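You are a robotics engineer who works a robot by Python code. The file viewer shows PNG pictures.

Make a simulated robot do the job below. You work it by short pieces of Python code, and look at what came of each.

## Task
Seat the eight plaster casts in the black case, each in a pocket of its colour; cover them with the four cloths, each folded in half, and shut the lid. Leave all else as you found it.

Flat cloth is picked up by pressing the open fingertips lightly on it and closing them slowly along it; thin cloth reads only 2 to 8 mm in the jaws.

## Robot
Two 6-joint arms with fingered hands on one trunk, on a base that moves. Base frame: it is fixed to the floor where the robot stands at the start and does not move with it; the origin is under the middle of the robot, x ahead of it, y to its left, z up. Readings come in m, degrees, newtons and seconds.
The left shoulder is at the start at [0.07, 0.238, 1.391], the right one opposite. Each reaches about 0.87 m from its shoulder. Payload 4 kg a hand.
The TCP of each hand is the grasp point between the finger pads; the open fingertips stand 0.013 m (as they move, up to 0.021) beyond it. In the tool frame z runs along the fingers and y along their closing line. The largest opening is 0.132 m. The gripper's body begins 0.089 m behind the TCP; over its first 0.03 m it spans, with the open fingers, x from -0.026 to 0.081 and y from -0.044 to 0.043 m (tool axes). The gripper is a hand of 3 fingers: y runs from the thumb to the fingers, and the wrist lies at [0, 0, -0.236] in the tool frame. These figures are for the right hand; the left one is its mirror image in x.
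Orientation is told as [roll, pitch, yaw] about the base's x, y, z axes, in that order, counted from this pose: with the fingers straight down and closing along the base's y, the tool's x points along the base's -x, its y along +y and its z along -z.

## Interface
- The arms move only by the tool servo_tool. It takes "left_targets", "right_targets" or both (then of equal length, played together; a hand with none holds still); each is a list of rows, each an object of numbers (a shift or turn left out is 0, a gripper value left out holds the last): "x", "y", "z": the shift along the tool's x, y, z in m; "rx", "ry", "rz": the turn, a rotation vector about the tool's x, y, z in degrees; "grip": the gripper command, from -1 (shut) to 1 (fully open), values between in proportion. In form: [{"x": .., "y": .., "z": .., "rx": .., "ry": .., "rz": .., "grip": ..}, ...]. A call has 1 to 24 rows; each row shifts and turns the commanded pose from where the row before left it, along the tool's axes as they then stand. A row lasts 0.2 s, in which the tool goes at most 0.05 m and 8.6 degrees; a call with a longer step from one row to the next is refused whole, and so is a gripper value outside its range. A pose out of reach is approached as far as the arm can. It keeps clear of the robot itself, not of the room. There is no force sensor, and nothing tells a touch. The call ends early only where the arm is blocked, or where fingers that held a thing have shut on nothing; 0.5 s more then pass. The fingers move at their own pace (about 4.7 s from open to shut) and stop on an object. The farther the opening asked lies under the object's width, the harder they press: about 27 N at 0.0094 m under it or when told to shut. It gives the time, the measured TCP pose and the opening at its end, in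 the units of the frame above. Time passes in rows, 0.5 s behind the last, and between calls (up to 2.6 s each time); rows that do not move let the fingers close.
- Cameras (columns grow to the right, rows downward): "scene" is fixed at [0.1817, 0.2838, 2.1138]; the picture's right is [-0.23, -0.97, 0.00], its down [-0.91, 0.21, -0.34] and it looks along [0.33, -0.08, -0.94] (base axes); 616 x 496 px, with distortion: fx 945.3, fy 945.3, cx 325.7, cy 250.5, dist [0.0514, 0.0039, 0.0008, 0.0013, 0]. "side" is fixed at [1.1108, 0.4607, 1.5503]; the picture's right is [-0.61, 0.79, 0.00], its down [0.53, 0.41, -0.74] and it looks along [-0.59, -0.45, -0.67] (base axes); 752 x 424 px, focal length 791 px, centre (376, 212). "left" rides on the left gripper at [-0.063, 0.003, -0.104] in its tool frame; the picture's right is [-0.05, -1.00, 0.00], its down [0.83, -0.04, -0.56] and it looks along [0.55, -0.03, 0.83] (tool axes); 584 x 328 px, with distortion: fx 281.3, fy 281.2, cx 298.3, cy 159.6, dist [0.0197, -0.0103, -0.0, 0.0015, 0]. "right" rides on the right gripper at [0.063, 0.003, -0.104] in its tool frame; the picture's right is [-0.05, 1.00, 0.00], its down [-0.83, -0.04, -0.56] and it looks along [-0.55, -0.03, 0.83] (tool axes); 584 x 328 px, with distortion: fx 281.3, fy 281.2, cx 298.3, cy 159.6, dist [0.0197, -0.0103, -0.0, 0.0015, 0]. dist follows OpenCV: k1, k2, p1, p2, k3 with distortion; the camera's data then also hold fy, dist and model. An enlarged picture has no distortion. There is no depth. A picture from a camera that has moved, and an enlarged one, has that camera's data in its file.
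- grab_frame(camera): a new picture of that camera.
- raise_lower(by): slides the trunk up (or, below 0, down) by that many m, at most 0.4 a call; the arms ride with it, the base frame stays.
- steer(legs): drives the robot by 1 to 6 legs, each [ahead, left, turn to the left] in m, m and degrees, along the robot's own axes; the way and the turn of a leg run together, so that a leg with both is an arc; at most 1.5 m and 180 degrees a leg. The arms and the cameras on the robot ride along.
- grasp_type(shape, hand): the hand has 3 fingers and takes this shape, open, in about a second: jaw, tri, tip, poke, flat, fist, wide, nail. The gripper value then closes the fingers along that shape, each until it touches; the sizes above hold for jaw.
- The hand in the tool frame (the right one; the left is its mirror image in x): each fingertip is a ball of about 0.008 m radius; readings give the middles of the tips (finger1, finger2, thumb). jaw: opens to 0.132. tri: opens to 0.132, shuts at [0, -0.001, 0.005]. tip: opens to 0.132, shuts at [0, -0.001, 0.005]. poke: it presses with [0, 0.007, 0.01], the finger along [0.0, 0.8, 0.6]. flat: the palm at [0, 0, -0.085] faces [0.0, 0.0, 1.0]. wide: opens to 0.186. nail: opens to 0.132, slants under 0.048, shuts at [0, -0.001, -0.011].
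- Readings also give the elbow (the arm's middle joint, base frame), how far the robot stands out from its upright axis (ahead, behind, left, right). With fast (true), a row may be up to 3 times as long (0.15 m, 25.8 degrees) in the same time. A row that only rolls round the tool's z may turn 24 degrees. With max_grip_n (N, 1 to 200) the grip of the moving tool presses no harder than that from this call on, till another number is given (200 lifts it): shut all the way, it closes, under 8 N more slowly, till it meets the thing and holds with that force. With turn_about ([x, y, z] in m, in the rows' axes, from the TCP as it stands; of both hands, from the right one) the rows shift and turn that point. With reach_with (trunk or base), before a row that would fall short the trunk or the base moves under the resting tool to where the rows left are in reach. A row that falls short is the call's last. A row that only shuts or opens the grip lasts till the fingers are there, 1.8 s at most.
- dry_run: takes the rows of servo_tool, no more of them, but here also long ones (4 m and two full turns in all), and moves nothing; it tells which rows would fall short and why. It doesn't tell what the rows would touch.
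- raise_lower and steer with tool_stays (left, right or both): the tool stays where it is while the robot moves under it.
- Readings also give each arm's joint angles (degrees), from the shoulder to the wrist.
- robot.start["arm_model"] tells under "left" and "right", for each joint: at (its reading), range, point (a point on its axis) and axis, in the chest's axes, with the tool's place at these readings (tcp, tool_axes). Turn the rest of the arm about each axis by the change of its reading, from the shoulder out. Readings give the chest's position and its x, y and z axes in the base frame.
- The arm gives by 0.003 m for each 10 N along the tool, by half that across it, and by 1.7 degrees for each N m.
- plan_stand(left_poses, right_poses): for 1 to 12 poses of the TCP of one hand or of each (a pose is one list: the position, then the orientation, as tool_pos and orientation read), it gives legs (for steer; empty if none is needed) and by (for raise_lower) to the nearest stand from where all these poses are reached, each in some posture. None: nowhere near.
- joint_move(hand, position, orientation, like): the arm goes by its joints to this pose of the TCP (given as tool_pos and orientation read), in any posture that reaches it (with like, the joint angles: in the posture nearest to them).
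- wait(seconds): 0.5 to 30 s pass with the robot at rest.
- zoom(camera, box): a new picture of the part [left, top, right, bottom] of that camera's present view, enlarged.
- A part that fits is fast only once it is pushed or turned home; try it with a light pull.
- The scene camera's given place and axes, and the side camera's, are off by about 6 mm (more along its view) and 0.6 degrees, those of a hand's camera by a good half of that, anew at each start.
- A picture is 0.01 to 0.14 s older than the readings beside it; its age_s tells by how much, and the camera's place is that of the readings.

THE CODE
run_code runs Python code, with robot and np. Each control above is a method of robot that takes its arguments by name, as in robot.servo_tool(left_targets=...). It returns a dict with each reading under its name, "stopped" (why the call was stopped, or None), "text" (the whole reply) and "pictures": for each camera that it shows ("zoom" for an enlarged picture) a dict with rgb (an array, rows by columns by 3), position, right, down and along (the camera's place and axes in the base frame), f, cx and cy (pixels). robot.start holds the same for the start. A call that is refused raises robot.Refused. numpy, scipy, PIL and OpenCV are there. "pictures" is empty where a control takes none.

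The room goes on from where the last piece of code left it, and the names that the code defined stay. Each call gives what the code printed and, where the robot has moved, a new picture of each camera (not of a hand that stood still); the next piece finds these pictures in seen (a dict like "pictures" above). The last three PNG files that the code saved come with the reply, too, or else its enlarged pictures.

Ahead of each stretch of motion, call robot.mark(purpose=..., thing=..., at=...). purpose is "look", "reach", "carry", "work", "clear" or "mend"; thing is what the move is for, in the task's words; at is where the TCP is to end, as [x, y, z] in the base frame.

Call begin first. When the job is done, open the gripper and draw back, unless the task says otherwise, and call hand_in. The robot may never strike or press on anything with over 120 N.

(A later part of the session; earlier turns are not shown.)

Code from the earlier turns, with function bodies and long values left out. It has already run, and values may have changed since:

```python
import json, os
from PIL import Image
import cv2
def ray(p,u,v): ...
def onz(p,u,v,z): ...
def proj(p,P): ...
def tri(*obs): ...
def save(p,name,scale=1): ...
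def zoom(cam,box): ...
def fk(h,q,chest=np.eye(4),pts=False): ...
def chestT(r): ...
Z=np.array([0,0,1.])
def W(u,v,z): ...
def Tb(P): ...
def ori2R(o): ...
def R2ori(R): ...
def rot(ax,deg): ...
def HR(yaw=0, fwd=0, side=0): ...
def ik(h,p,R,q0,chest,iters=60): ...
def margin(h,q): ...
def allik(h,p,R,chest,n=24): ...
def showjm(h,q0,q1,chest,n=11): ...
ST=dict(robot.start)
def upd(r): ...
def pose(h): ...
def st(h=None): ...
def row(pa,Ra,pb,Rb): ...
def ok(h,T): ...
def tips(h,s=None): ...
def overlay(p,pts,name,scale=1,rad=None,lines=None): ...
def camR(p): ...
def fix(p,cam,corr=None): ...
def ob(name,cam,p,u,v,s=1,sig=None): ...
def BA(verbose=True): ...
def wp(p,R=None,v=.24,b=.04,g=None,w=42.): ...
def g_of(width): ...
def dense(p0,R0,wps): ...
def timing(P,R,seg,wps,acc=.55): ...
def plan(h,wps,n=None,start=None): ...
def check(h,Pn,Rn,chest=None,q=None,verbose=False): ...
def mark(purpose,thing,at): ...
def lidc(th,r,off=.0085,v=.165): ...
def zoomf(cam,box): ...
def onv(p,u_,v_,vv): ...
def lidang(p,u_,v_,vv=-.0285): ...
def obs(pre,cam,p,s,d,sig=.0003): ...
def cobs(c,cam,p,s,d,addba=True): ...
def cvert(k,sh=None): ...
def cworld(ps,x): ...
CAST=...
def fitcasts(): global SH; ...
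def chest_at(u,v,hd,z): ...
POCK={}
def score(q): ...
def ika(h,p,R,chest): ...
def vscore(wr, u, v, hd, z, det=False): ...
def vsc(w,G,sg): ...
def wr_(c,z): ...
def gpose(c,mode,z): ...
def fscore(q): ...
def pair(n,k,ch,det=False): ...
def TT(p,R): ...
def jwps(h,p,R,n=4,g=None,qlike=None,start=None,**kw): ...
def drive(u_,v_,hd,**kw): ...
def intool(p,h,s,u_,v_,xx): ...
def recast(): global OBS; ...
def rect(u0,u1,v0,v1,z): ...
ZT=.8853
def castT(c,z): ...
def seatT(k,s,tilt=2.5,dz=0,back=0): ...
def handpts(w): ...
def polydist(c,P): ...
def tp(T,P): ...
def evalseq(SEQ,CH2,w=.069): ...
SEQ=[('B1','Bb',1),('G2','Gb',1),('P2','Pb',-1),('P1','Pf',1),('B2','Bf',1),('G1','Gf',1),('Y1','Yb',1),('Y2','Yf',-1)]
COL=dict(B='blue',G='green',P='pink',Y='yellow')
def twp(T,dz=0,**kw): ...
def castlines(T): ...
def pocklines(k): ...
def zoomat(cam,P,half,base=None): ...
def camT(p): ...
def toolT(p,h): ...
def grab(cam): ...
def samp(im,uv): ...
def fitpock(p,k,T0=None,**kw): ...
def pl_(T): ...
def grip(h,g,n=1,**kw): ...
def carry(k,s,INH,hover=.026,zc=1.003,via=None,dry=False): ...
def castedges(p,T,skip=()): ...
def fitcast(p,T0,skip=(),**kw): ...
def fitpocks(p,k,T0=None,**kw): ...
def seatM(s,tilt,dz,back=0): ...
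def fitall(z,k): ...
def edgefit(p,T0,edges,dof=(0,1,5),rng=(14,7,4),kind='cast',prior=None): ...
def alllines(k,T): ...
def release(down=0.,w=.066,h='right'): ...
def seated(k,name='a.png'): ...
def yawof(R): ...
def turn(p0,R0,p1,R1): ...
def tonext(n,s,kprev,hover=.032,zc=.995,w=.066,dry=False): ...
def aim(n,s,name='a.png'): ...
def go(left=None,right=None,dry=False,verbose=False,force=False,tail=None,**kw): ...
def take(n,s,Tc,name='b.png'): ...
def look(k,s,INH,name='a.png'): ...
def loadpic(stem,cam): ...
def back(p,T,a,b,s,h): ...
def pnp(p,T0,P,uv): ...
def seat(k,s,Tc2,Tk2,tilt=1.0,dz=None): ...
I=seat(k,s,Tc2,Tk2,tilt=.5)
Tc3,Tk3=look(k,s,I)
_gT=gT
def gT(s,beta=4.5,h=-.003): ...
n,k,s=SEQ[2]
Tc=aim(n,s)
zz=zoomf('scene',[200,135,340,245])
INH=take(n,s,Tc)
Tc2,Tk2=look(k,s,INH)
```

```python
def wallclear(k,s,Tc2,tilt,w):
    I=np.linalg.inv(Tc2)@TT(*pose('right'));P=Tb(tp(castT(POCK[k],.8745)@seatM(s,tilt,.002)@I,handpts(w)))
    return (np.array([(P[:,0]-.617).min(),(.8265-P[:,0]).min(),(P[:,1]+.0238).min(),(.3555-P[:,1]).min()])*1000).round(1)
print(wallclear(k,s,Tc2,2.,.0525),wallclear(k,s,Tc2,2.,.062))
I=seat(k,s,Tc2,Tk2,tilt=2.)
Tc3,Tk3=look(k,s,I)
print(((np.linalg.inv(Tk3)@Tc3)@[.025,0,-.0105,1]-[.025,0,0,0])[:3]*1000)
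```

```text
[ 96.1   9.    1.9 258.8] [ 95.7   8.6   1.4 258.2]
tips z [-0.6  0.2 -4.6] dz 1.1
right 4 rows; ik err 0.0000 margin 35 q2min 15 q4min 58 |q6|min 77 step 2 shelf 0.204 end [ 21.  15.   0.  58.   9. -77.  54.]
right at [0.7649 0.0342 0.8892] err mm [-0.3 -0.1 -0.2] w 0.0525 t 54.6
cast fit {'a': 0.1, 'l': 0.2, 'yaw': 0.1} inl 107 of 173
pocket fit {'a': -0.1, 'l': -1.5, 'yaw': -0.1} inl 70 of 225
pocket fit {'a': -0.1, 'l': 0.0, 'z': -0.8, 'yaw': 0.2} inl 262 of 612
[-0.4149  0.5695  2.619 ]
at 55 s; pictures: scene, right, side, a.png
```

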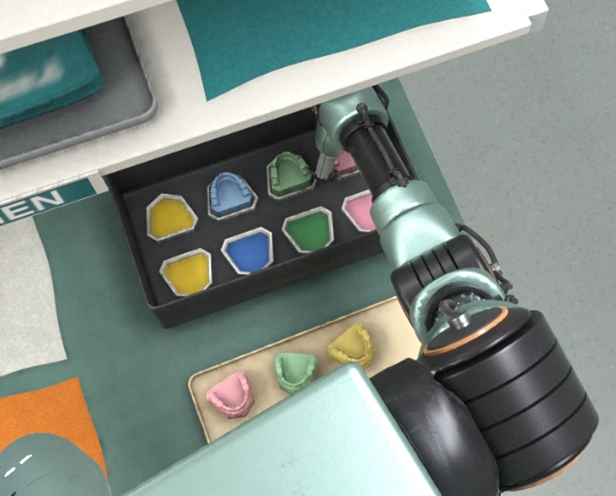

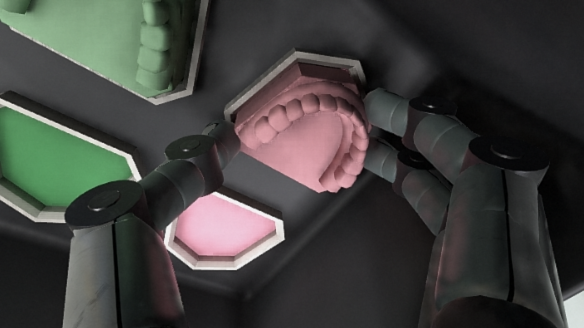

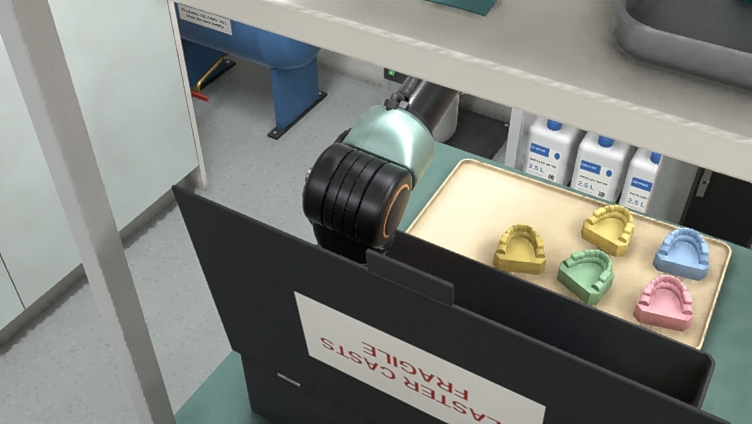

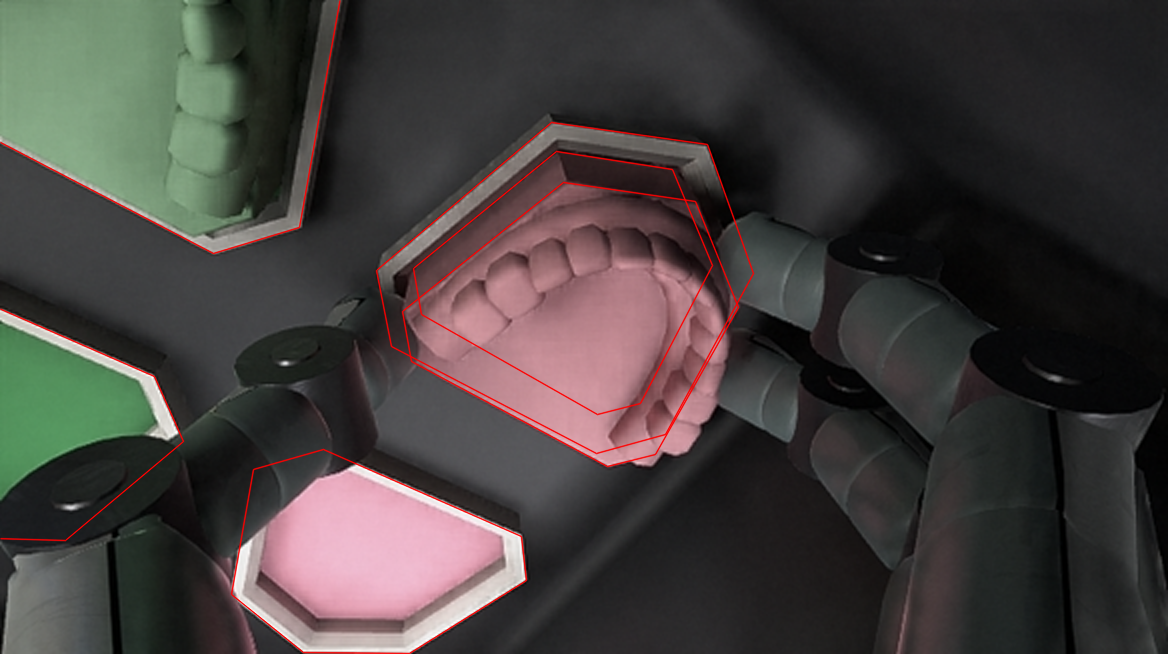

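```python
mark('clear','the seated pink cast',pose('right')[0]+[0,0,.11])
release(.001,.061)
best=[]
for hd in(3,5,7,9):
  for u_ in(.165,.18,.195):
    for v_ in(.51,.525,.54,.555):
        ch=chest_at(u_,v_,hd,1.48);sc_=[]
        for n_,k_,s_ in SEQ[3:]:
            Tg=castT(CAST[n_],ZT)@gT(s_);Tp=seatT(k_,s_,tilt=1.5,dz=.002)@gT(s_)
            sc_.append(min(fscore(ika('right',T[:3,3]+[0,0,dz],T[:3,:3],ch)) for T,dz in((Tg,0),(Tg,.035),(Tp,.11),(Tp,0))))
        best.append((round(min(sc_),1),hd,u_,v_,np.round(sc_).tolist()))
for b in sorted(best)[::-1][:6]: print(b)
```

```text
w 0.0599 t 55.7
(np.float64(5.4), 3, 0.18, 0.54, [8.0, 6.0, 6.0, 11.0, 5.0])
(np.float64(4.9), 3, 0.18, 0.555, [5.0, 7.0, 5.0, 10.0, 6.0])
(np.float64(4.6), 3, 0.195, 0.54, [12.0, 5.0, 5.0, 14.0, 5.0])
(np.float64(4.5), 5, 0.165, 0.525, [8.0, 7.0, 4.0, 8.0, 6.0])
(np.float64(4.1), 3, 0.195, 0.555, [10.0, 6.0, 4.0, 12.0, 5.0])
(np.float64(3.8), 5, 0.165, 0.54, [5.0, 7.0, 4.0, 8.0, 6.0])
at 56 s; pictures: scene, right, side
```

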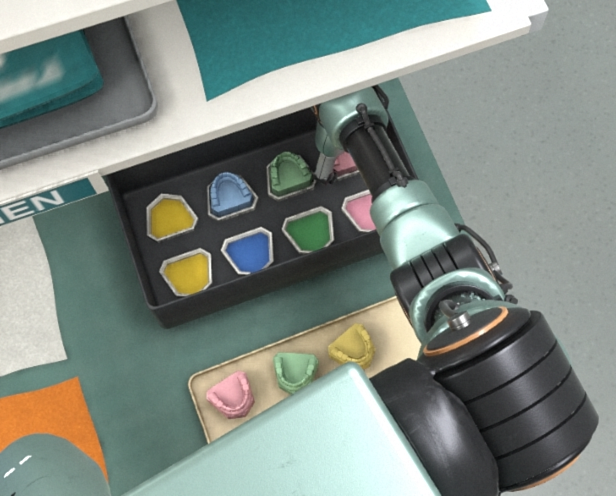

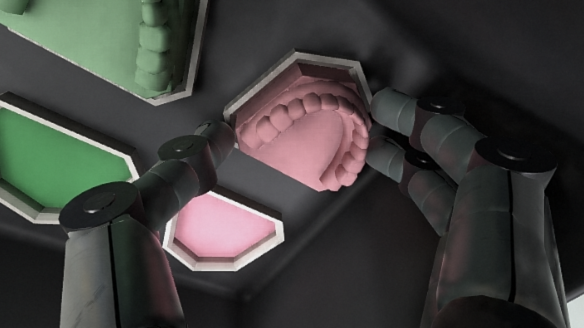

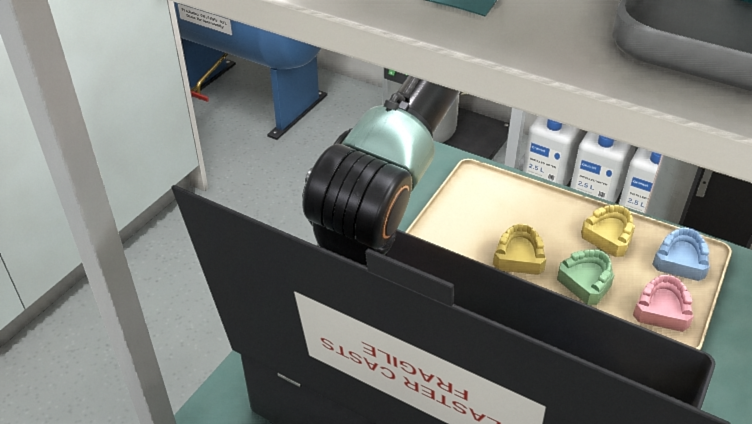

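```python
n,k,s=SEQ[3]
CH2=chest_at(.183,.54,3,1.48);x,y,h0=ST['robot x, y, heading'];CN=chest_at(*Tb([x,y,0])[:2],h0-7.2,1.48)
Tg=castT(CAST[n],ZT)@gT(s);Th=Tg.copy();Th[2,3]+=.055;Th=CN@np.linalg.inv(CH2)@Th
p0,R0=pose('right');dy=turn(p0,R0,Th[:3,3],Th[:3,:3]);y0=R0[:,1]*[1,1,0];print(Tb(Th[:3,3]),dy)
top=p0-.012*y0;top[2]=.995;a=Tb(p0);b=Tb(Th[:3,3]);m=a+(b-a)*(a[0]-.565)/(a[0]-b[0]);m[2]=.99
mark('reach','a pink plaster cast',Tg[:3,3])
go(right=[wp(p0+[0,0,.035]-.003*y0,R0,v=.12,b=.012),wp(top,R0,b=.025),wp(W(*m),rot(Z,dy*.7)@R0,b=.04,g=g_of(.066)),twp(Th)])
zz=zoomf('scene',[260,115,400,225]);save(zz,'b.png',1.5)
drive(.183,.54,3);st();Tc=aim(n,s)
```

```text
[0.5167 0.1376 0.9421] -58.871668451961284
right 12 rows; ik err 0.0000 margin 7 q2min -1 q4min 63 |q6|min 80 step 11 shelf 0.126 end [-19.  -1.   0. 116.  -5. -99. 119.]
right at [0.5159 0.137  0.9438] err mm [-0.8 -0.6  1.7] w 0.0655 t 58.7
leg [0.0271, 0.2028, -7.0] now [0.1802 0.535 ] 3.5 t 60.9
left T [0.665  0.8343 1.1269] ori [17.4, -57.0, -7.4] w 0.1317 q [-20.0, 9.2, 0.0, 130.0, -0.7, -51.5, 89.8]
right T [0.4942 0.3023 0.9436] ori [4.7, -0.2, 160.5] w 0.0655 q [-19.5, -0.7, 0.0, 116.9, -4.6, -99.8, 118.9]
t 60.9 base [0.1117, 0.5534, 10.7] chest [0.1147, 0.5565, 1.4802]
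cast fit {'a': 0.8, 'l': -0.5, 'yaw': 0.1} inl 111 of 114
at 61 s; pictures: scene, right, left, side, b.png, a.png
```

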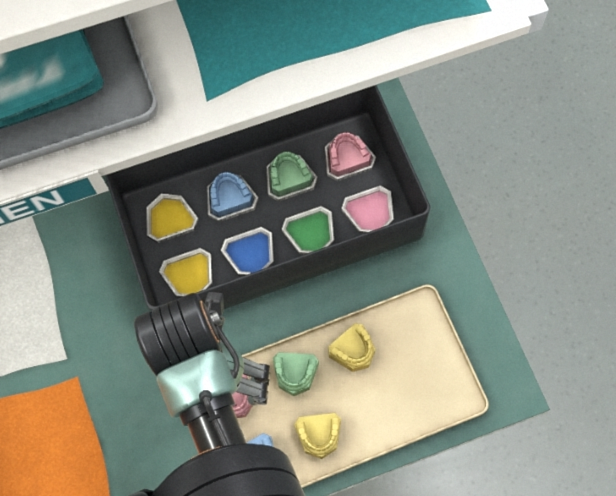

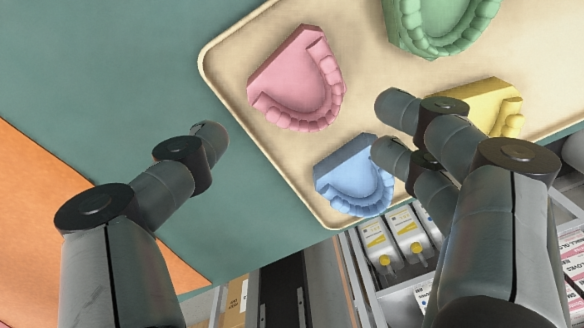

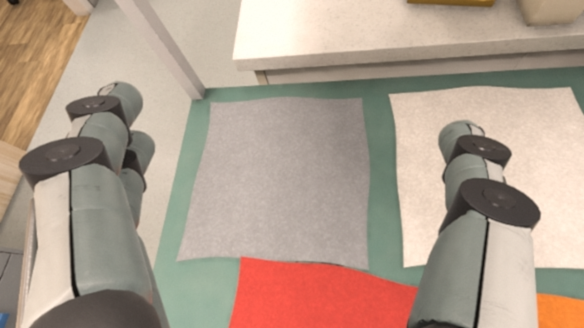

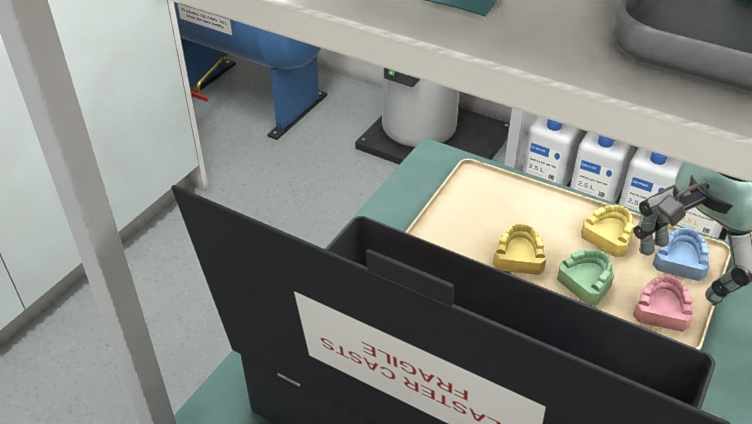

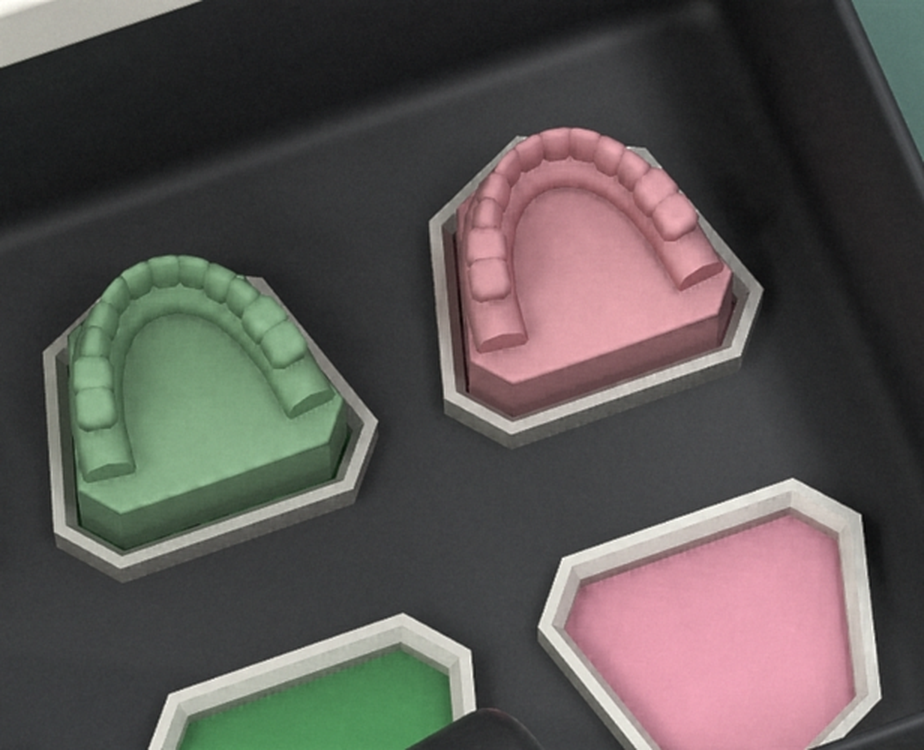

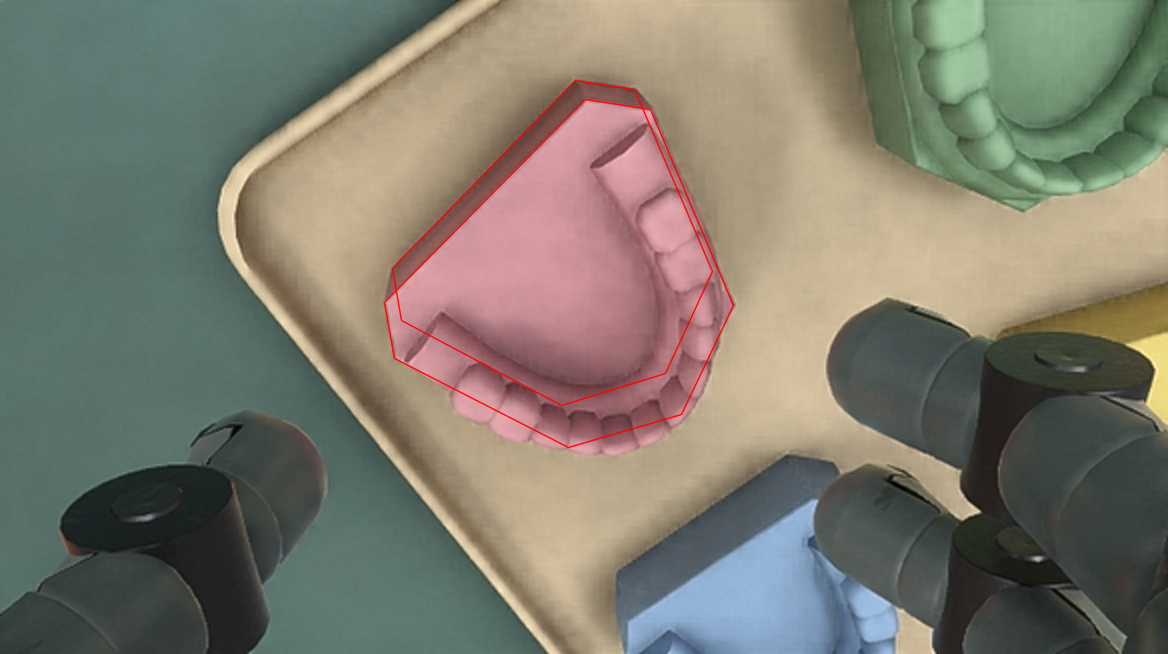

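```python
P8={c:fix(p,c) for c,p in seen.items()}
go(right=[twp(Tc@gT(s),.025,v=.12)]);print(ST['chest position']);Tc=aim(n,s)
```

```text
right 3 rows; ik err 0.0000 margin 17 q2min -1 q4min 111 |q6|min 94 step 3 shelf 0.209 end [-19.  -1.   0. 111.  -5. -94. 119.]
right at [0.4926 0.3008 0.9119] err mm [-0.5 -1.8 -0.2] w 0.0655 t 61.8
[0.1148, 0.5544, 1.4802]
cast fit {'a': 0.7, 'l': -0.8, 'yaw': 0.1} inl 120 of 124
at 62 s; pictures: scene, right, side, a.png
```

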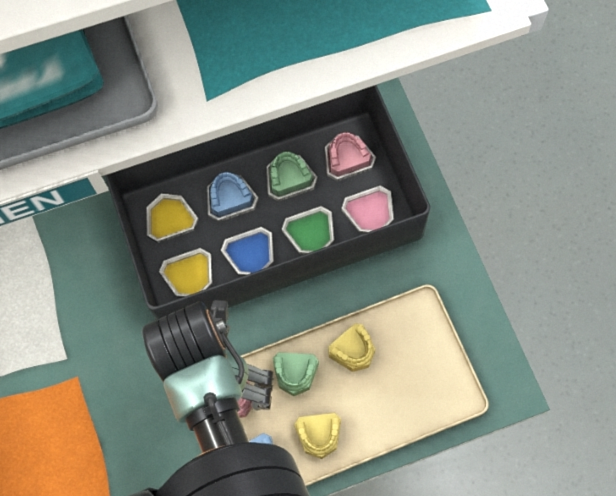

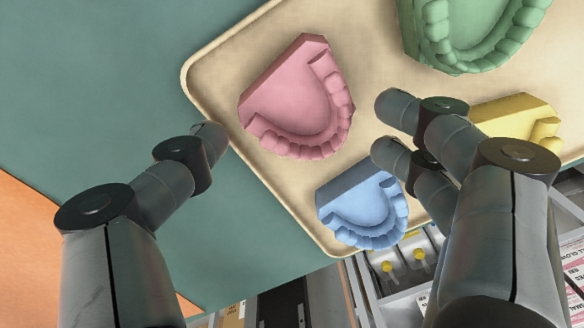

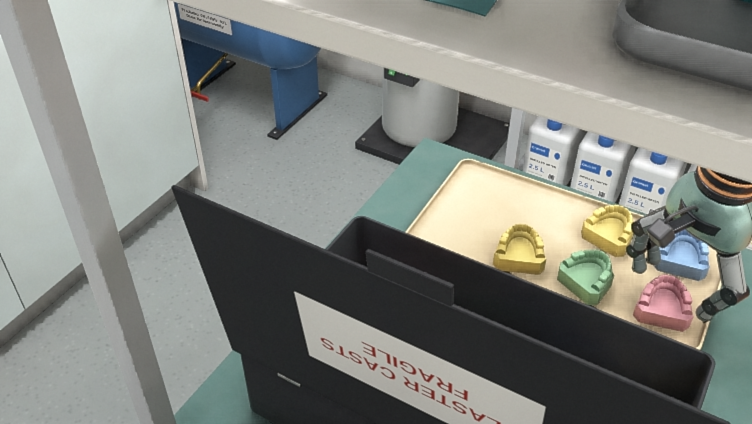

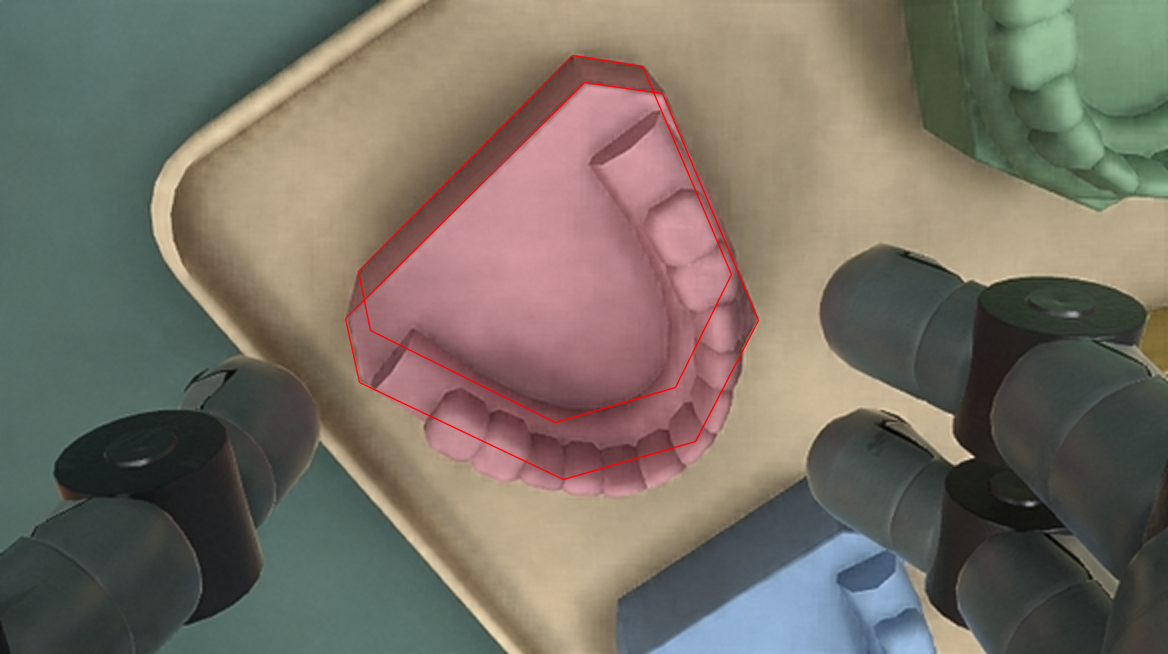

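```python
INH=take(n,s,Tc)
mark('carry','a pink plaster cast to its pink pocket',(seatT(k,s)@INH)[:3,3])
carry(k,s,INH);Tc2,Tk2=look(k,s,INH)
print(wallclear(k,s,Tc2,2.,.0525))
```

```text
right 2 rows; ik err 0.0000 margin 22 q2min -1 q4min 106 |q6|min 90 step 2 shelf 0.242 end [-19.  -1.   0. 106.  -5. -90. 120.]
right at [0.4935 0.3036 0.887 ] err mm [ 0.5  0.7 -0.1] w 0.0525 t 64.5
cast fit {'a': -1.7, 'l': -1.2, 'yaw': -0.1} inl 114 of 114
[[36.5, 30.5, -0.7], [54.5, 14.1, -1.0], [1.0, -31.6, -4.7]]
right 14 rows; ik err 0.0000 margin 8 q2min -1 q4min 53 |q6|min 82 step 11 shelf 0.116 end [ 22.  29.   0.  53.  21. -82. 116.]
right at [0.6805 0.0403 0.9147] err mm [1.3 0.3 0.9] w 0.0525 t 68.4
cast fit {'a': -0.0, 'l': 0.1, 'yaw': 0.1} inl 111 of 114
pocket fit {'a': -1.6, 'l': -0.2, 'yaw': -0.0} inl 118 of 225
pocket fit {'a': 0.0, 'l': -0.0, 'z': 0.7, 'yaw': 0.1} inl 338 of 618
[  5.9  97.7   2.7 259. ]
at 68 s; pictures: scene, right, side, b.png, a.png
```

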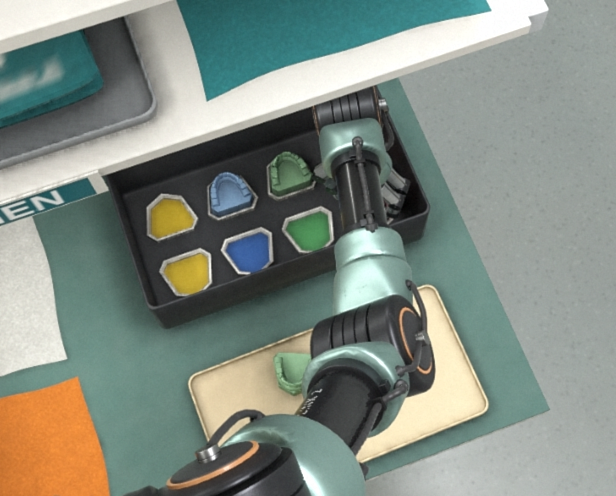

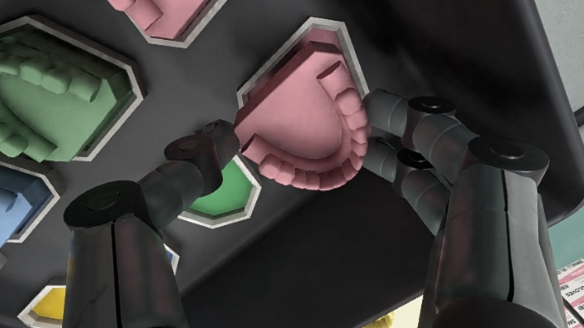

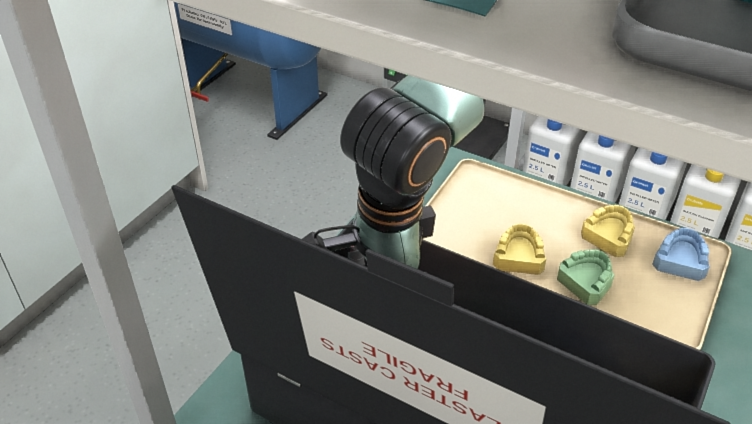

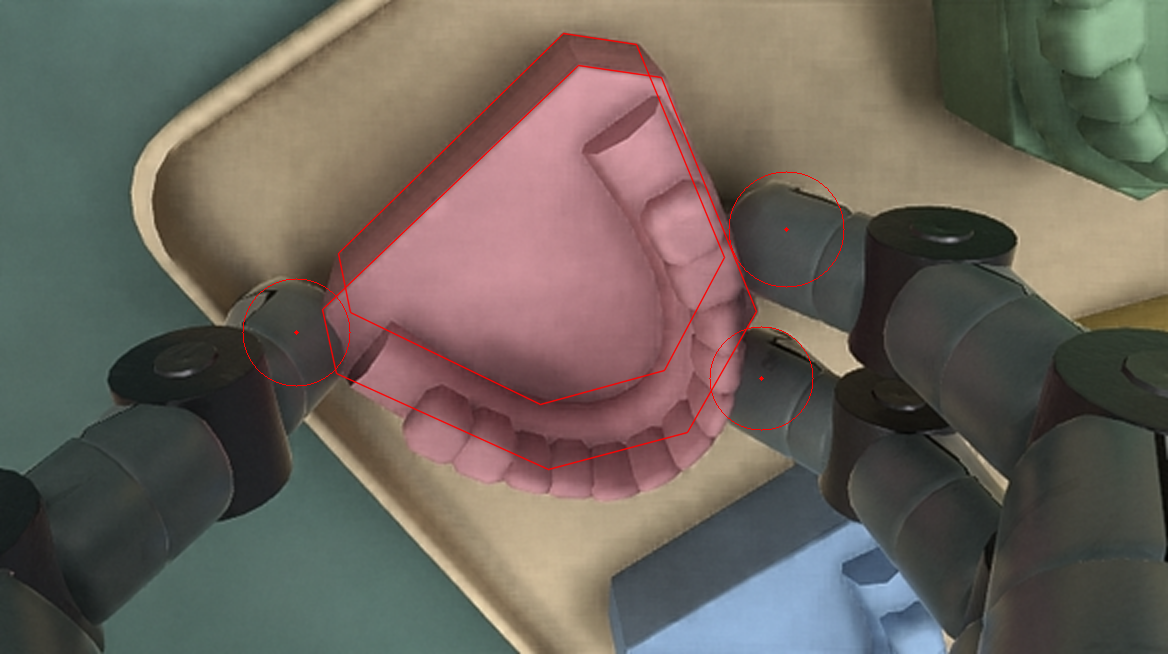

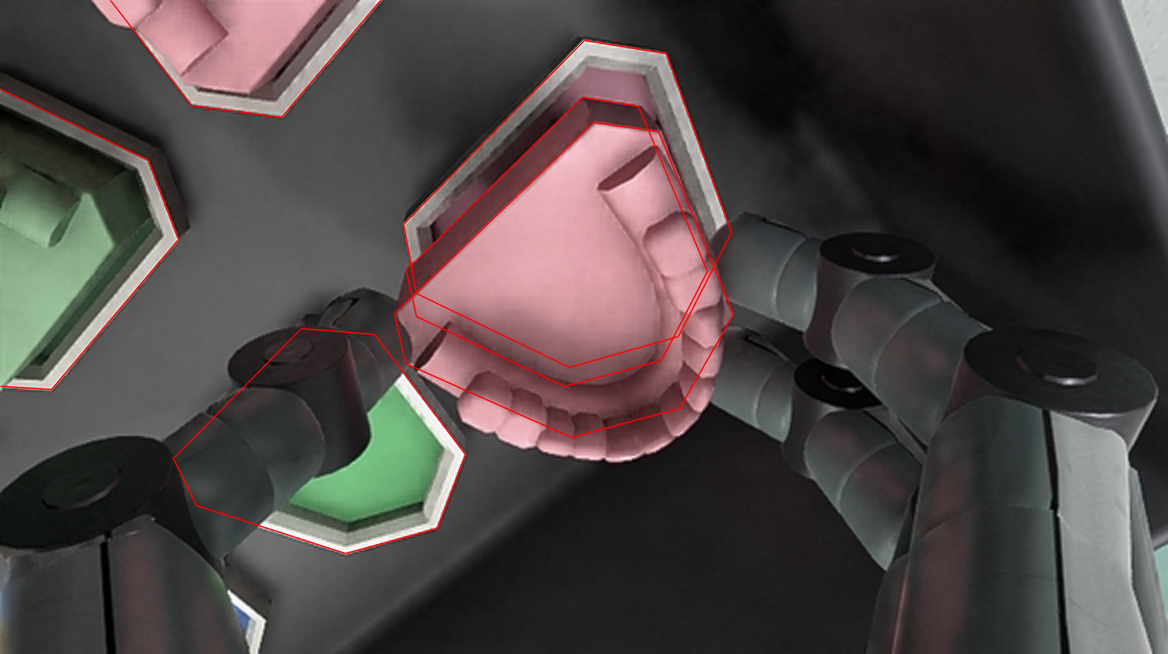

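```python
_overlay=overlay;SHOTS=[]
def overlay(p,pts,name,scale=1,rad=None,lines=None):
    _overlay(p,pts,'/tmp/_o.png',1,rad,lines);SHOTS.append(np.array(Image.open('/tmp/_o.png')));os.remove('/tmp/_o.png')
def sheet(n=4):
    S=[cv2.resize(x,(584,328)) for x in SHOTS[-n:]];SHOTS.clear()
    if len(S)%2 and len(S)>1: S.append(S[0]*0)
    save(S[0] if len(S)==1 else np.vstack([np.hstack(S[i:i+2]) for i in range(0,len(S),2)]),'a.png')
def put(k,s,Tc2,Tk2,tilt,w):
    I=seat(k,s,Tc2,Tk2,tilt=tilt,dz=.0002)
    Tc3,Tk3=look(k,s,I);e=((np.linalg.inv(Tk3)@Tc3)@[.025,0,-.0105,1]-[.025,0,0,0])[:3]*1000;print('in pocket',e.round(1))
    assert np.hypot(e[0],e[1])<2 and e[2]<4.5
    mark('clear','the seated %s cast'%COL[k[0]],pose('right')[0]+[0,0,.11]);release(0,w)
put(k,s,Tc2,Tk2,2.,.062)
n,k,s=SEQ[4]
tonext(n,s,'Pf');Tc=aim(n,s)
overlay(zoomf('scene',[260,150,420,240]),None,'');sheet()
```

```text
tips z [-0.5 -1.7 -4.7] dz 0.2
right 4 rows; ik err 0.0000 margin 35 q2min 28 q4min 46 |q6|min 77 step 2 shelf 0.193 end [ 24.  28.   0.  46.  21. -77. 115.]
right at [0.6772 0.0359 0.8886] err mm [-0.2 -0.5 -0. ] w 0.0525 t 70.1
cast fit {'a': 0.2, 'l': 0.1, 'yaw': -0.2} inl 67 of 114
pocket fit {'a': -1.7, 'l': 0.5, 'yaw': 0.1} inl 87 of 225
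pocket fit {'a': 0.2, 'l': 0.0, 'z': -0.3, 'yaw': 0.0} inl 294 of 585
in pocket [ 0.2 -0.4  2.3]
w 0.0614 t 71.1
right 13 rows; ik err 0.0000 margin 15 q2min -3 q4min 50 |q6|min 80 step 13 shelf 0.126 end [-35.  -3.   0. 122.  -6. -89. 123.]
right at [0.4071 0.3017 0.9186] err mm [ 0.4  0.9 -0.5] w 0.0651 t 74.7
cast fit {'a': 0.8, 'l': -0.2, 'yaw': 0.1} inl 119 of 124
at 75 s; pictures: scene, right, side, a.png
```

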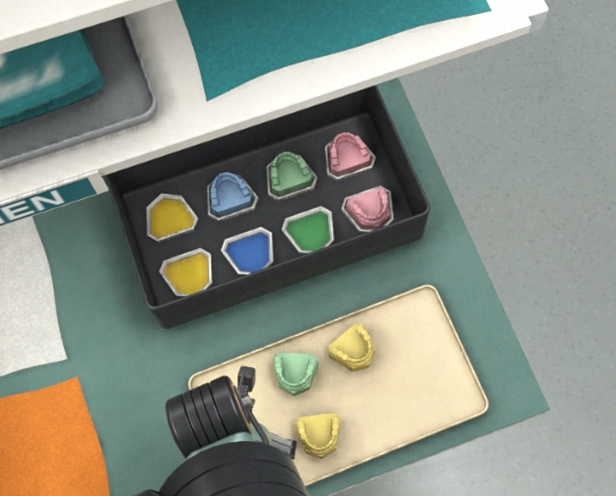

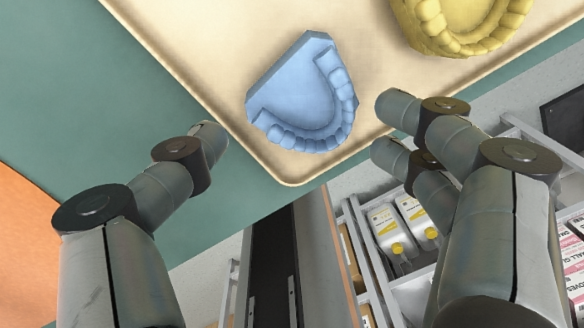

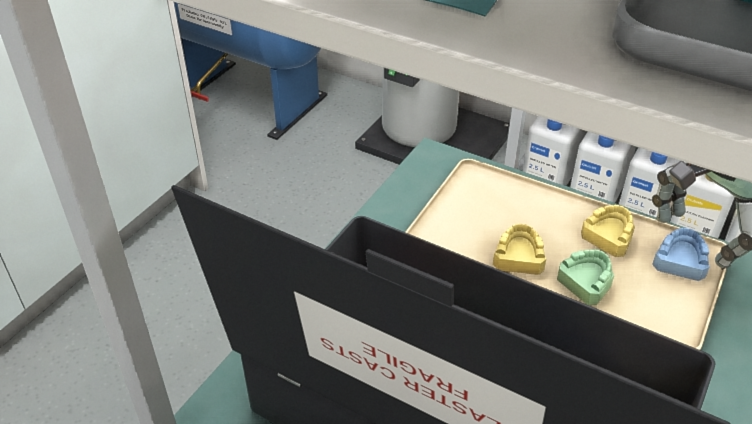

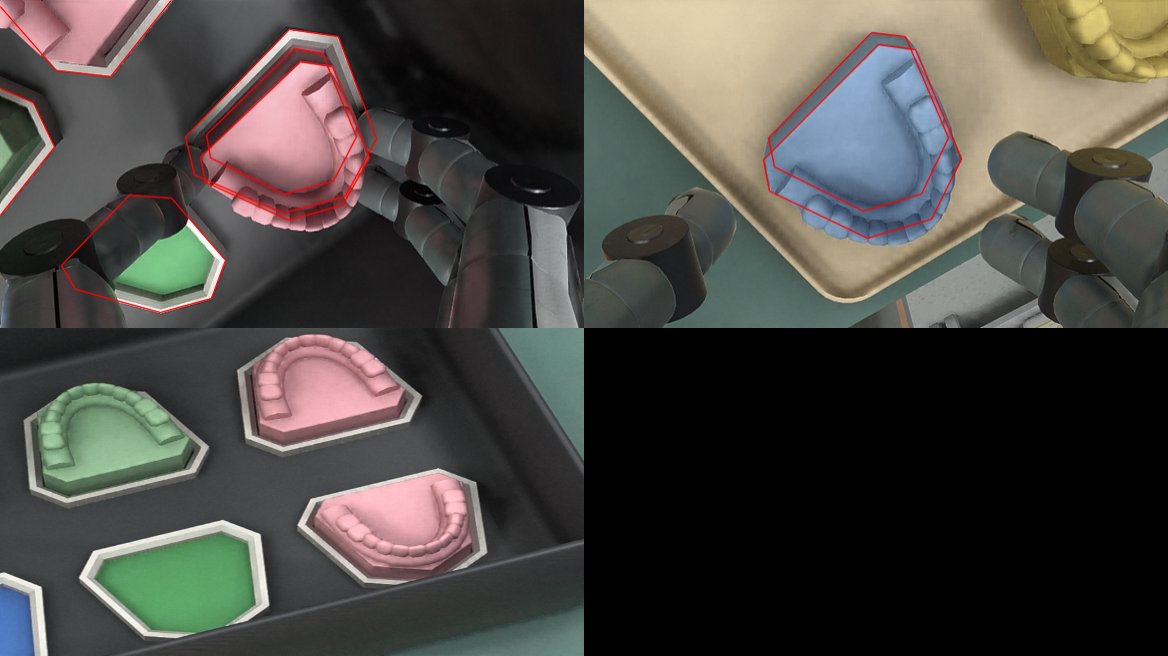

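```python
def cycle(n,k,s,Tc,tilt,w):
    INH=take(n,s,Tc)
    mark('carry','a %s plaster cast to its %s pocket'%(COL[n[0]],COL[n[0]]),(seatT(k,s)@INH)[:3,3])
    w0=ST['right_gripper_width'];carry(k,s,INH);Tc2,Tk2=look(k,s,INH);print(wallclear(k,s,Tc2,tilt,w))
    assert abs(ST['right_gripper_width']-w0)<.0015
    put(k,s,Tc2,Tk2,tilt,w)
try:
    cycle(n,k,s,Tc,1.,.064)
    n,k,s=SEQ[5]
    tonext(n,s,'Bf');Tc=aim(n,s)
finally: sheet()
```

```text
right 3 rows; ik err 0.0000 margin 21 q2min -2 q4min 116 |q6|min 84 step 3 shelf 0.279 end [-34.  -2.   0. 116.  -6. -84. 123.]
right at [0.4061 0.3013 0.8866] err mm [ 0.2  0.5 -0.5] w 0.0529 t 76.9
cast fit {'a': -0.4, 'l': -1.1, 'yaw': -0.3} inl 114 of 114
[[35.6, 31.0, -0.8], [54.7, 15.9, -1.9], [0.9, -30.3, -5.4]]
right 13 rows; ik err 0.0000 margin 4 q2min -2 q4min 71 |q6|min 86 step 10 shelf 0.117 end [ 17.  11.   0.  71.   5. -92. 129.]
right at [0.6813 0.2203 0.9135] err mm [0.3 0.7 0.1] w 0.0525 t 80.1
cast fit {'a': 0.1, 'l': -0.1, 'yaw': 0.2} inl 110 of 114
pocket fit {'a': -1.6, 'l': -0.0, 'yaw': 0.1} inl 81 of 225
pocket fit {'a': 0.0, 'l': 0.1, 'z': -0.3, 'yaw': 0.0} inl 414 of 696
[  6.6  96.2 180.4  79.7]
tips z [-0.8 -1.9 -5.4] dz 0.2
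right 4 rows; ik err 0.0000 margin 25 q2min 11 q4min 67 |q6|min 87 step 1 shelf 0.211 end [ 16.  11.   0.  67.   7. -87. 129.]
right at [0.6804 0.2153 0.8872] err mm [1.3 0.  0.4] w 0.0525 t 81.3
cast fit {'a': -0.0, 'l': 0.4, 'yaw': -0.4} inl 69 of 114
pocket fit {'a': -2.2, 'l': 0.4, 'yaw': 0.0} inl 79 of 225
pocket fit {'a': 0.2, 'l': 0.1, 'z': -0.7, 'yaw': 0.2} inl 388 of 680
in pocket [-0.9 -0.2  1.7]
w 0.064 t 82.8
right 9 rows; ik err 0.0000 margin 7 q2min 12 q4min 70 |q6|min 90 step 11 shelf 0.126 end [-19.  22.   0. 109.  19. -93. 164.]
right at [0.4973 0.2146 0.9195] err mm [-0.9  0.4  0.4] w 0.0655 t 85.0
cast fit {'a': -0.1, 'l': -0.7, 'yaw': 0.2} inl 110 of 114
at 85 s; pictures: scene, right, side, a.png
```

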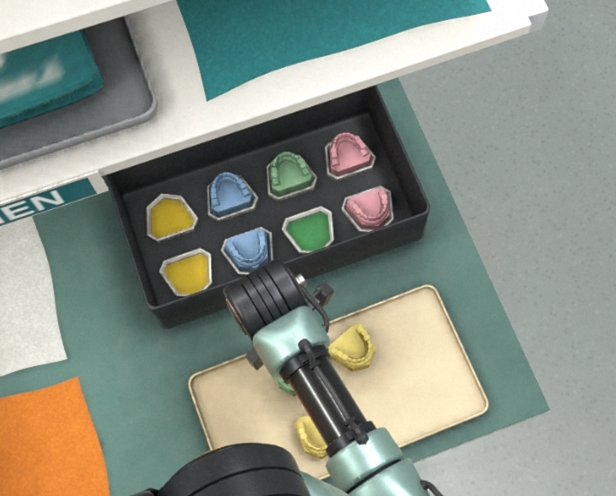

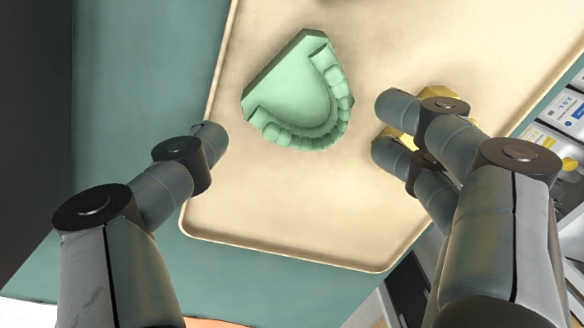

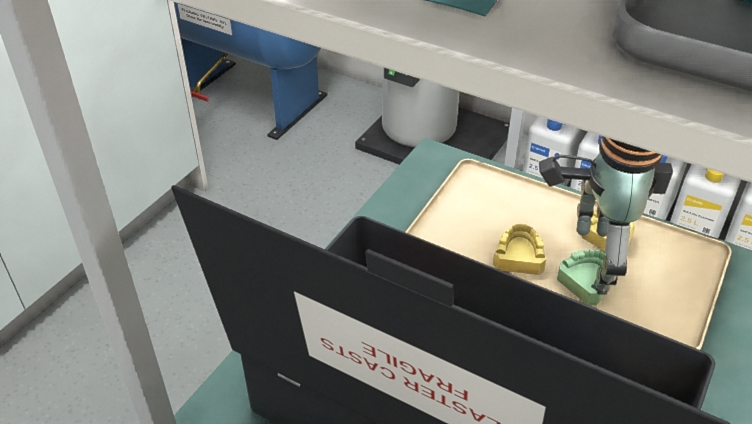

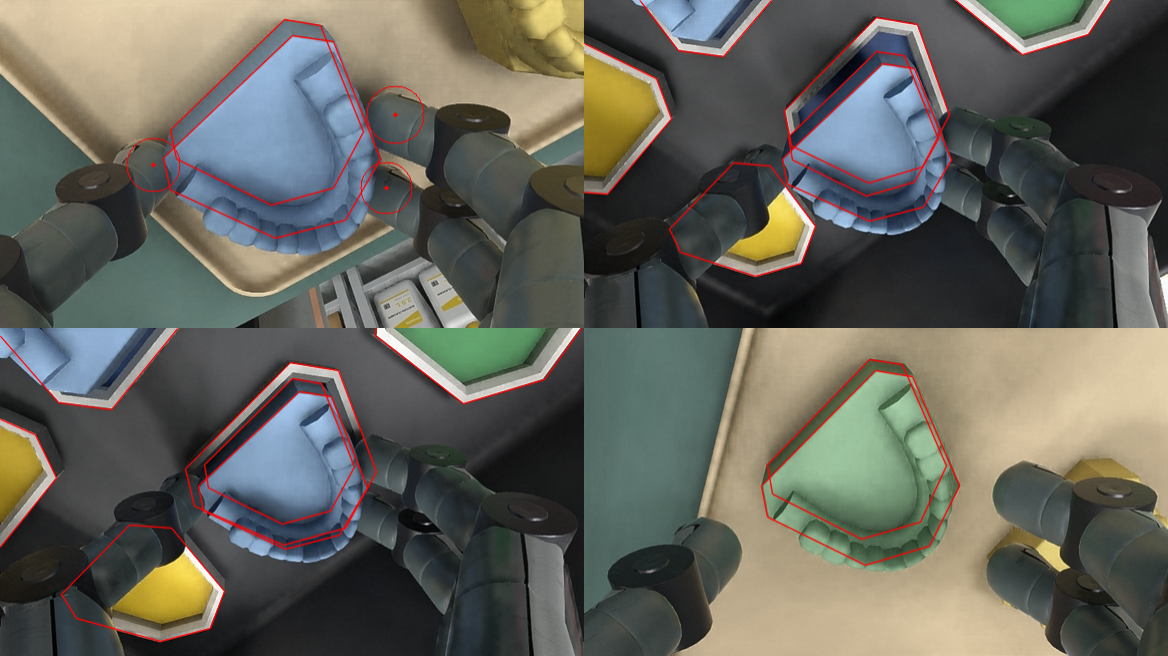

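```python
try:
    cycle(n,k,s,Tc,1.,.064)
    n,k,s=SEQ[6]
    tonext(n,s,'Gf');Tc=aim(n,s)
finally: sheet()
```

```text
right 3 rows; ik err 0.0000 margin 9 q2min 19 q4min 103 |q6|min 89 step 3 shelf 0.227 end [-18.  19.   0. 103.  17. -89. 161.]
right at [0.4985 0.2145 0.8869] err mm [-0.1 -0.3 -0.2] w 0.0525 t 87.1
cast fit {'a': -0.9, 'l': -0.6, 'yaw': 0.2} inl 114 of 114
[[37.2, 30.3, -1.2], [54.9, 15.7, -0.8], [1.3, -30.9, -5.7]]
right 12 rows; ik err 0.0000 margin 9 q2min 20 q4min 65 |q6|min 89 step 10 shelf 0.117 end [ 18.  21.   0.  65.  14. -89. 125.]
right at [0.6799 0.1283 0.913 ] err mm [ 0.  -1.3 -0.7] w 0.0522 t 89.9
cast fit {'a': 0.2, 'l': 0.5, 'yaw': -0.1} inl 109 of 114
pocket fit {'a': -2.0, 'l': 0.4, 'yaw': 0.1} inl 89 of 225
pocket fit {'a': 0.1, 'l': 0.0, 'z': -0.3, 'yaw': -0.0} inl 354 of 694
[  6.   97.   91.2 168.8]
tips z [-1.2 -1.9 -5.7] dz 0.2
right 4 rows; ik err 0.0000 margin 29 q2min 21 q4min 60 |q6|min 83 step 1 shelf 0.204 end [ 18.  21.   0.  60.  15. -83. 123.]
right at [0.6788 0.1257 0.8877] err mm [0.4 0.3 0.7] w 0.0522 t 91.2
cast fit {'a': -0.2, 'l': 0.1, 'yaw': -0.4} inl 58 of 114
pocket fit {'a': -1.7, 'l': 0.4, 'yaw': 0.1} inl 80 of 225
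pocket fit {'a': 0.1, 'l': 0.0, 'z': -0.3, 'yaw': 0.1} inl 315 of 677
in pocket [-1.  -0.3  1.4]
w 0.0636 t 92.2
right 9 rows; ik err 0.0000 margin 13 q2min 22 q4min 64 |q6|min 81 step 11 shelf 0.126 end [-24.  39.   0. 106.  32. -81. 123.]
right at [0.4959 0.1302 0.9199] err mm [-0.2 -0.6  0.8] w 0.0659 t 94.5
cast fit {'a': 0.3, 'l': -0.2, 'yaw': 0.3} inl 123 of 124
at 94 s; pictures: scene, right, side, a.png
```

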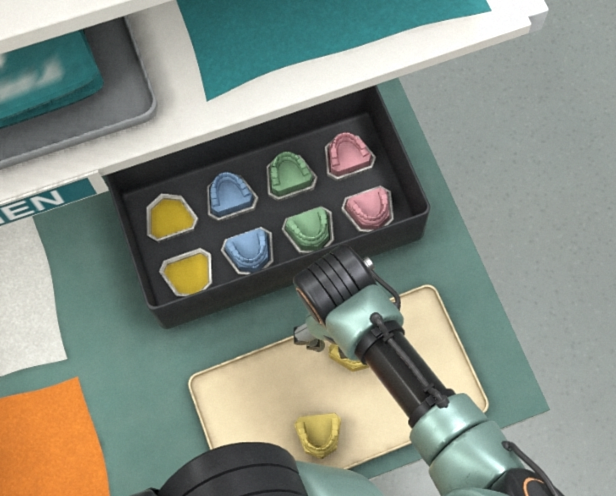

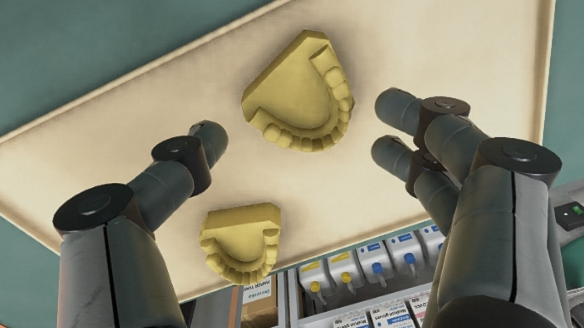

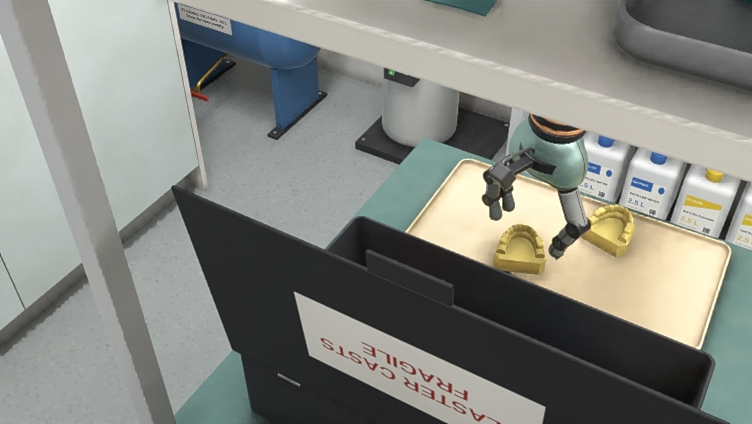

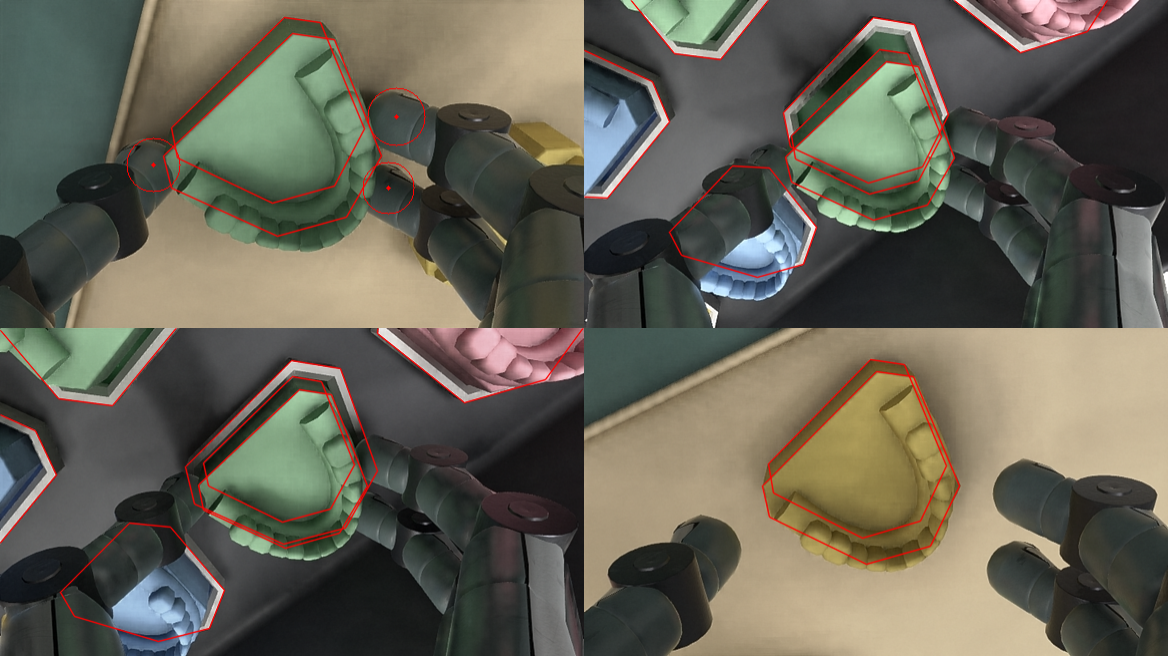

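```python
try:
    cycle(n,k,s,Tc,2.3,.062)
    n,k,s=SEQ[7]
    tonext(n,s,'Yb');Tc=aim(n,s)
finally: sheet()
```

```text
right 3 rows; ik err 0.0000 margin 34 q2min 34 q4min 100 |q6|min 79 step 3 shelf 0.232 end [-22.  34.   0. 100.  28. -79. 118.]
right at [0.4953 0.1318 0.8867] err mm [-0.4  0.9 -0.4] w 0.0536 t 96.6
cast fit {'a': 0.1, 'l': -1.0, 'yaw': -0.4} inl 114 of 114
[[36.4, 30.1, -0.6], [54.6, 15.5, -0.3], [1.0, -31.0, -5.0]]
right 25 rows; ik err 0.0000 margin 16 q2min 6 q4min 58 |q6|min 80 step 11 shelf 0.117 end [ 26.   6.   0.  58.  11. -80. -51.]
right at [0.7652 0.2925 0.9147] err mm [1.  0.8 1.2] w 0.0533 t 102.7
cast fit {'a': 0.7, 'l': -0.0, 'yaw': 0.0} inl 113 of 114
pocket fit {'a': 0.2, 'l': -3.2, 'yaw': 0.1} inl 85 of 225
pocket fit {'a': 0.3, 'l': -0.1, 'z': -1.2, 'yaw': 0.1} inl 255 of 622
[ 95.9   7.3 258.    2.5]
tips z [-0.6 -0.3 -5. ] dz 0.2
right 4 rows; ik err 0.0000 margin 29 q2min 6 q4min 49 |q6|min 74 step 2 shelf 0.198 end [ 29.   6.   0.  49.  11. -74. -52.]
right at [0.7669 0.2915 0.8878] err mm [-0.3 -0.7  1.3] w 0.0533 t 103.7
cast fit {'a': -0.1, 'l': -0.0, 'yaw': -0.1} inl 93 of 114
pocket fit {'a': 0.6, 'l': -3.3, 'yaw': 0.2} inl 72 of 225
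pocket fit {'a': 0.4, 'l': -0.0, 'z': -1.6, 'yaw': -0.1} inl 230 of 582
in pocket [-1.1 -1.2  3.2]
w 0.0611 t 104.9
right 13 rows; ik err 0.0000 margin 14 q2min 6 q4min 55 |q6|min 74 step 11 shelf 0.126 end [-40.  38.   0. 119.  34. -74. -95.]
right at [0.4072 0.2027 0.9199] err mm [-0.3 -2.1  0.8] w 0.0648 t 108.1
cast fit {'a': -1.0, 'l': 2.0, 'yaw': 0.5} inl 169 of 183
at 108 s; pictures: scene, right, side, a.png
```

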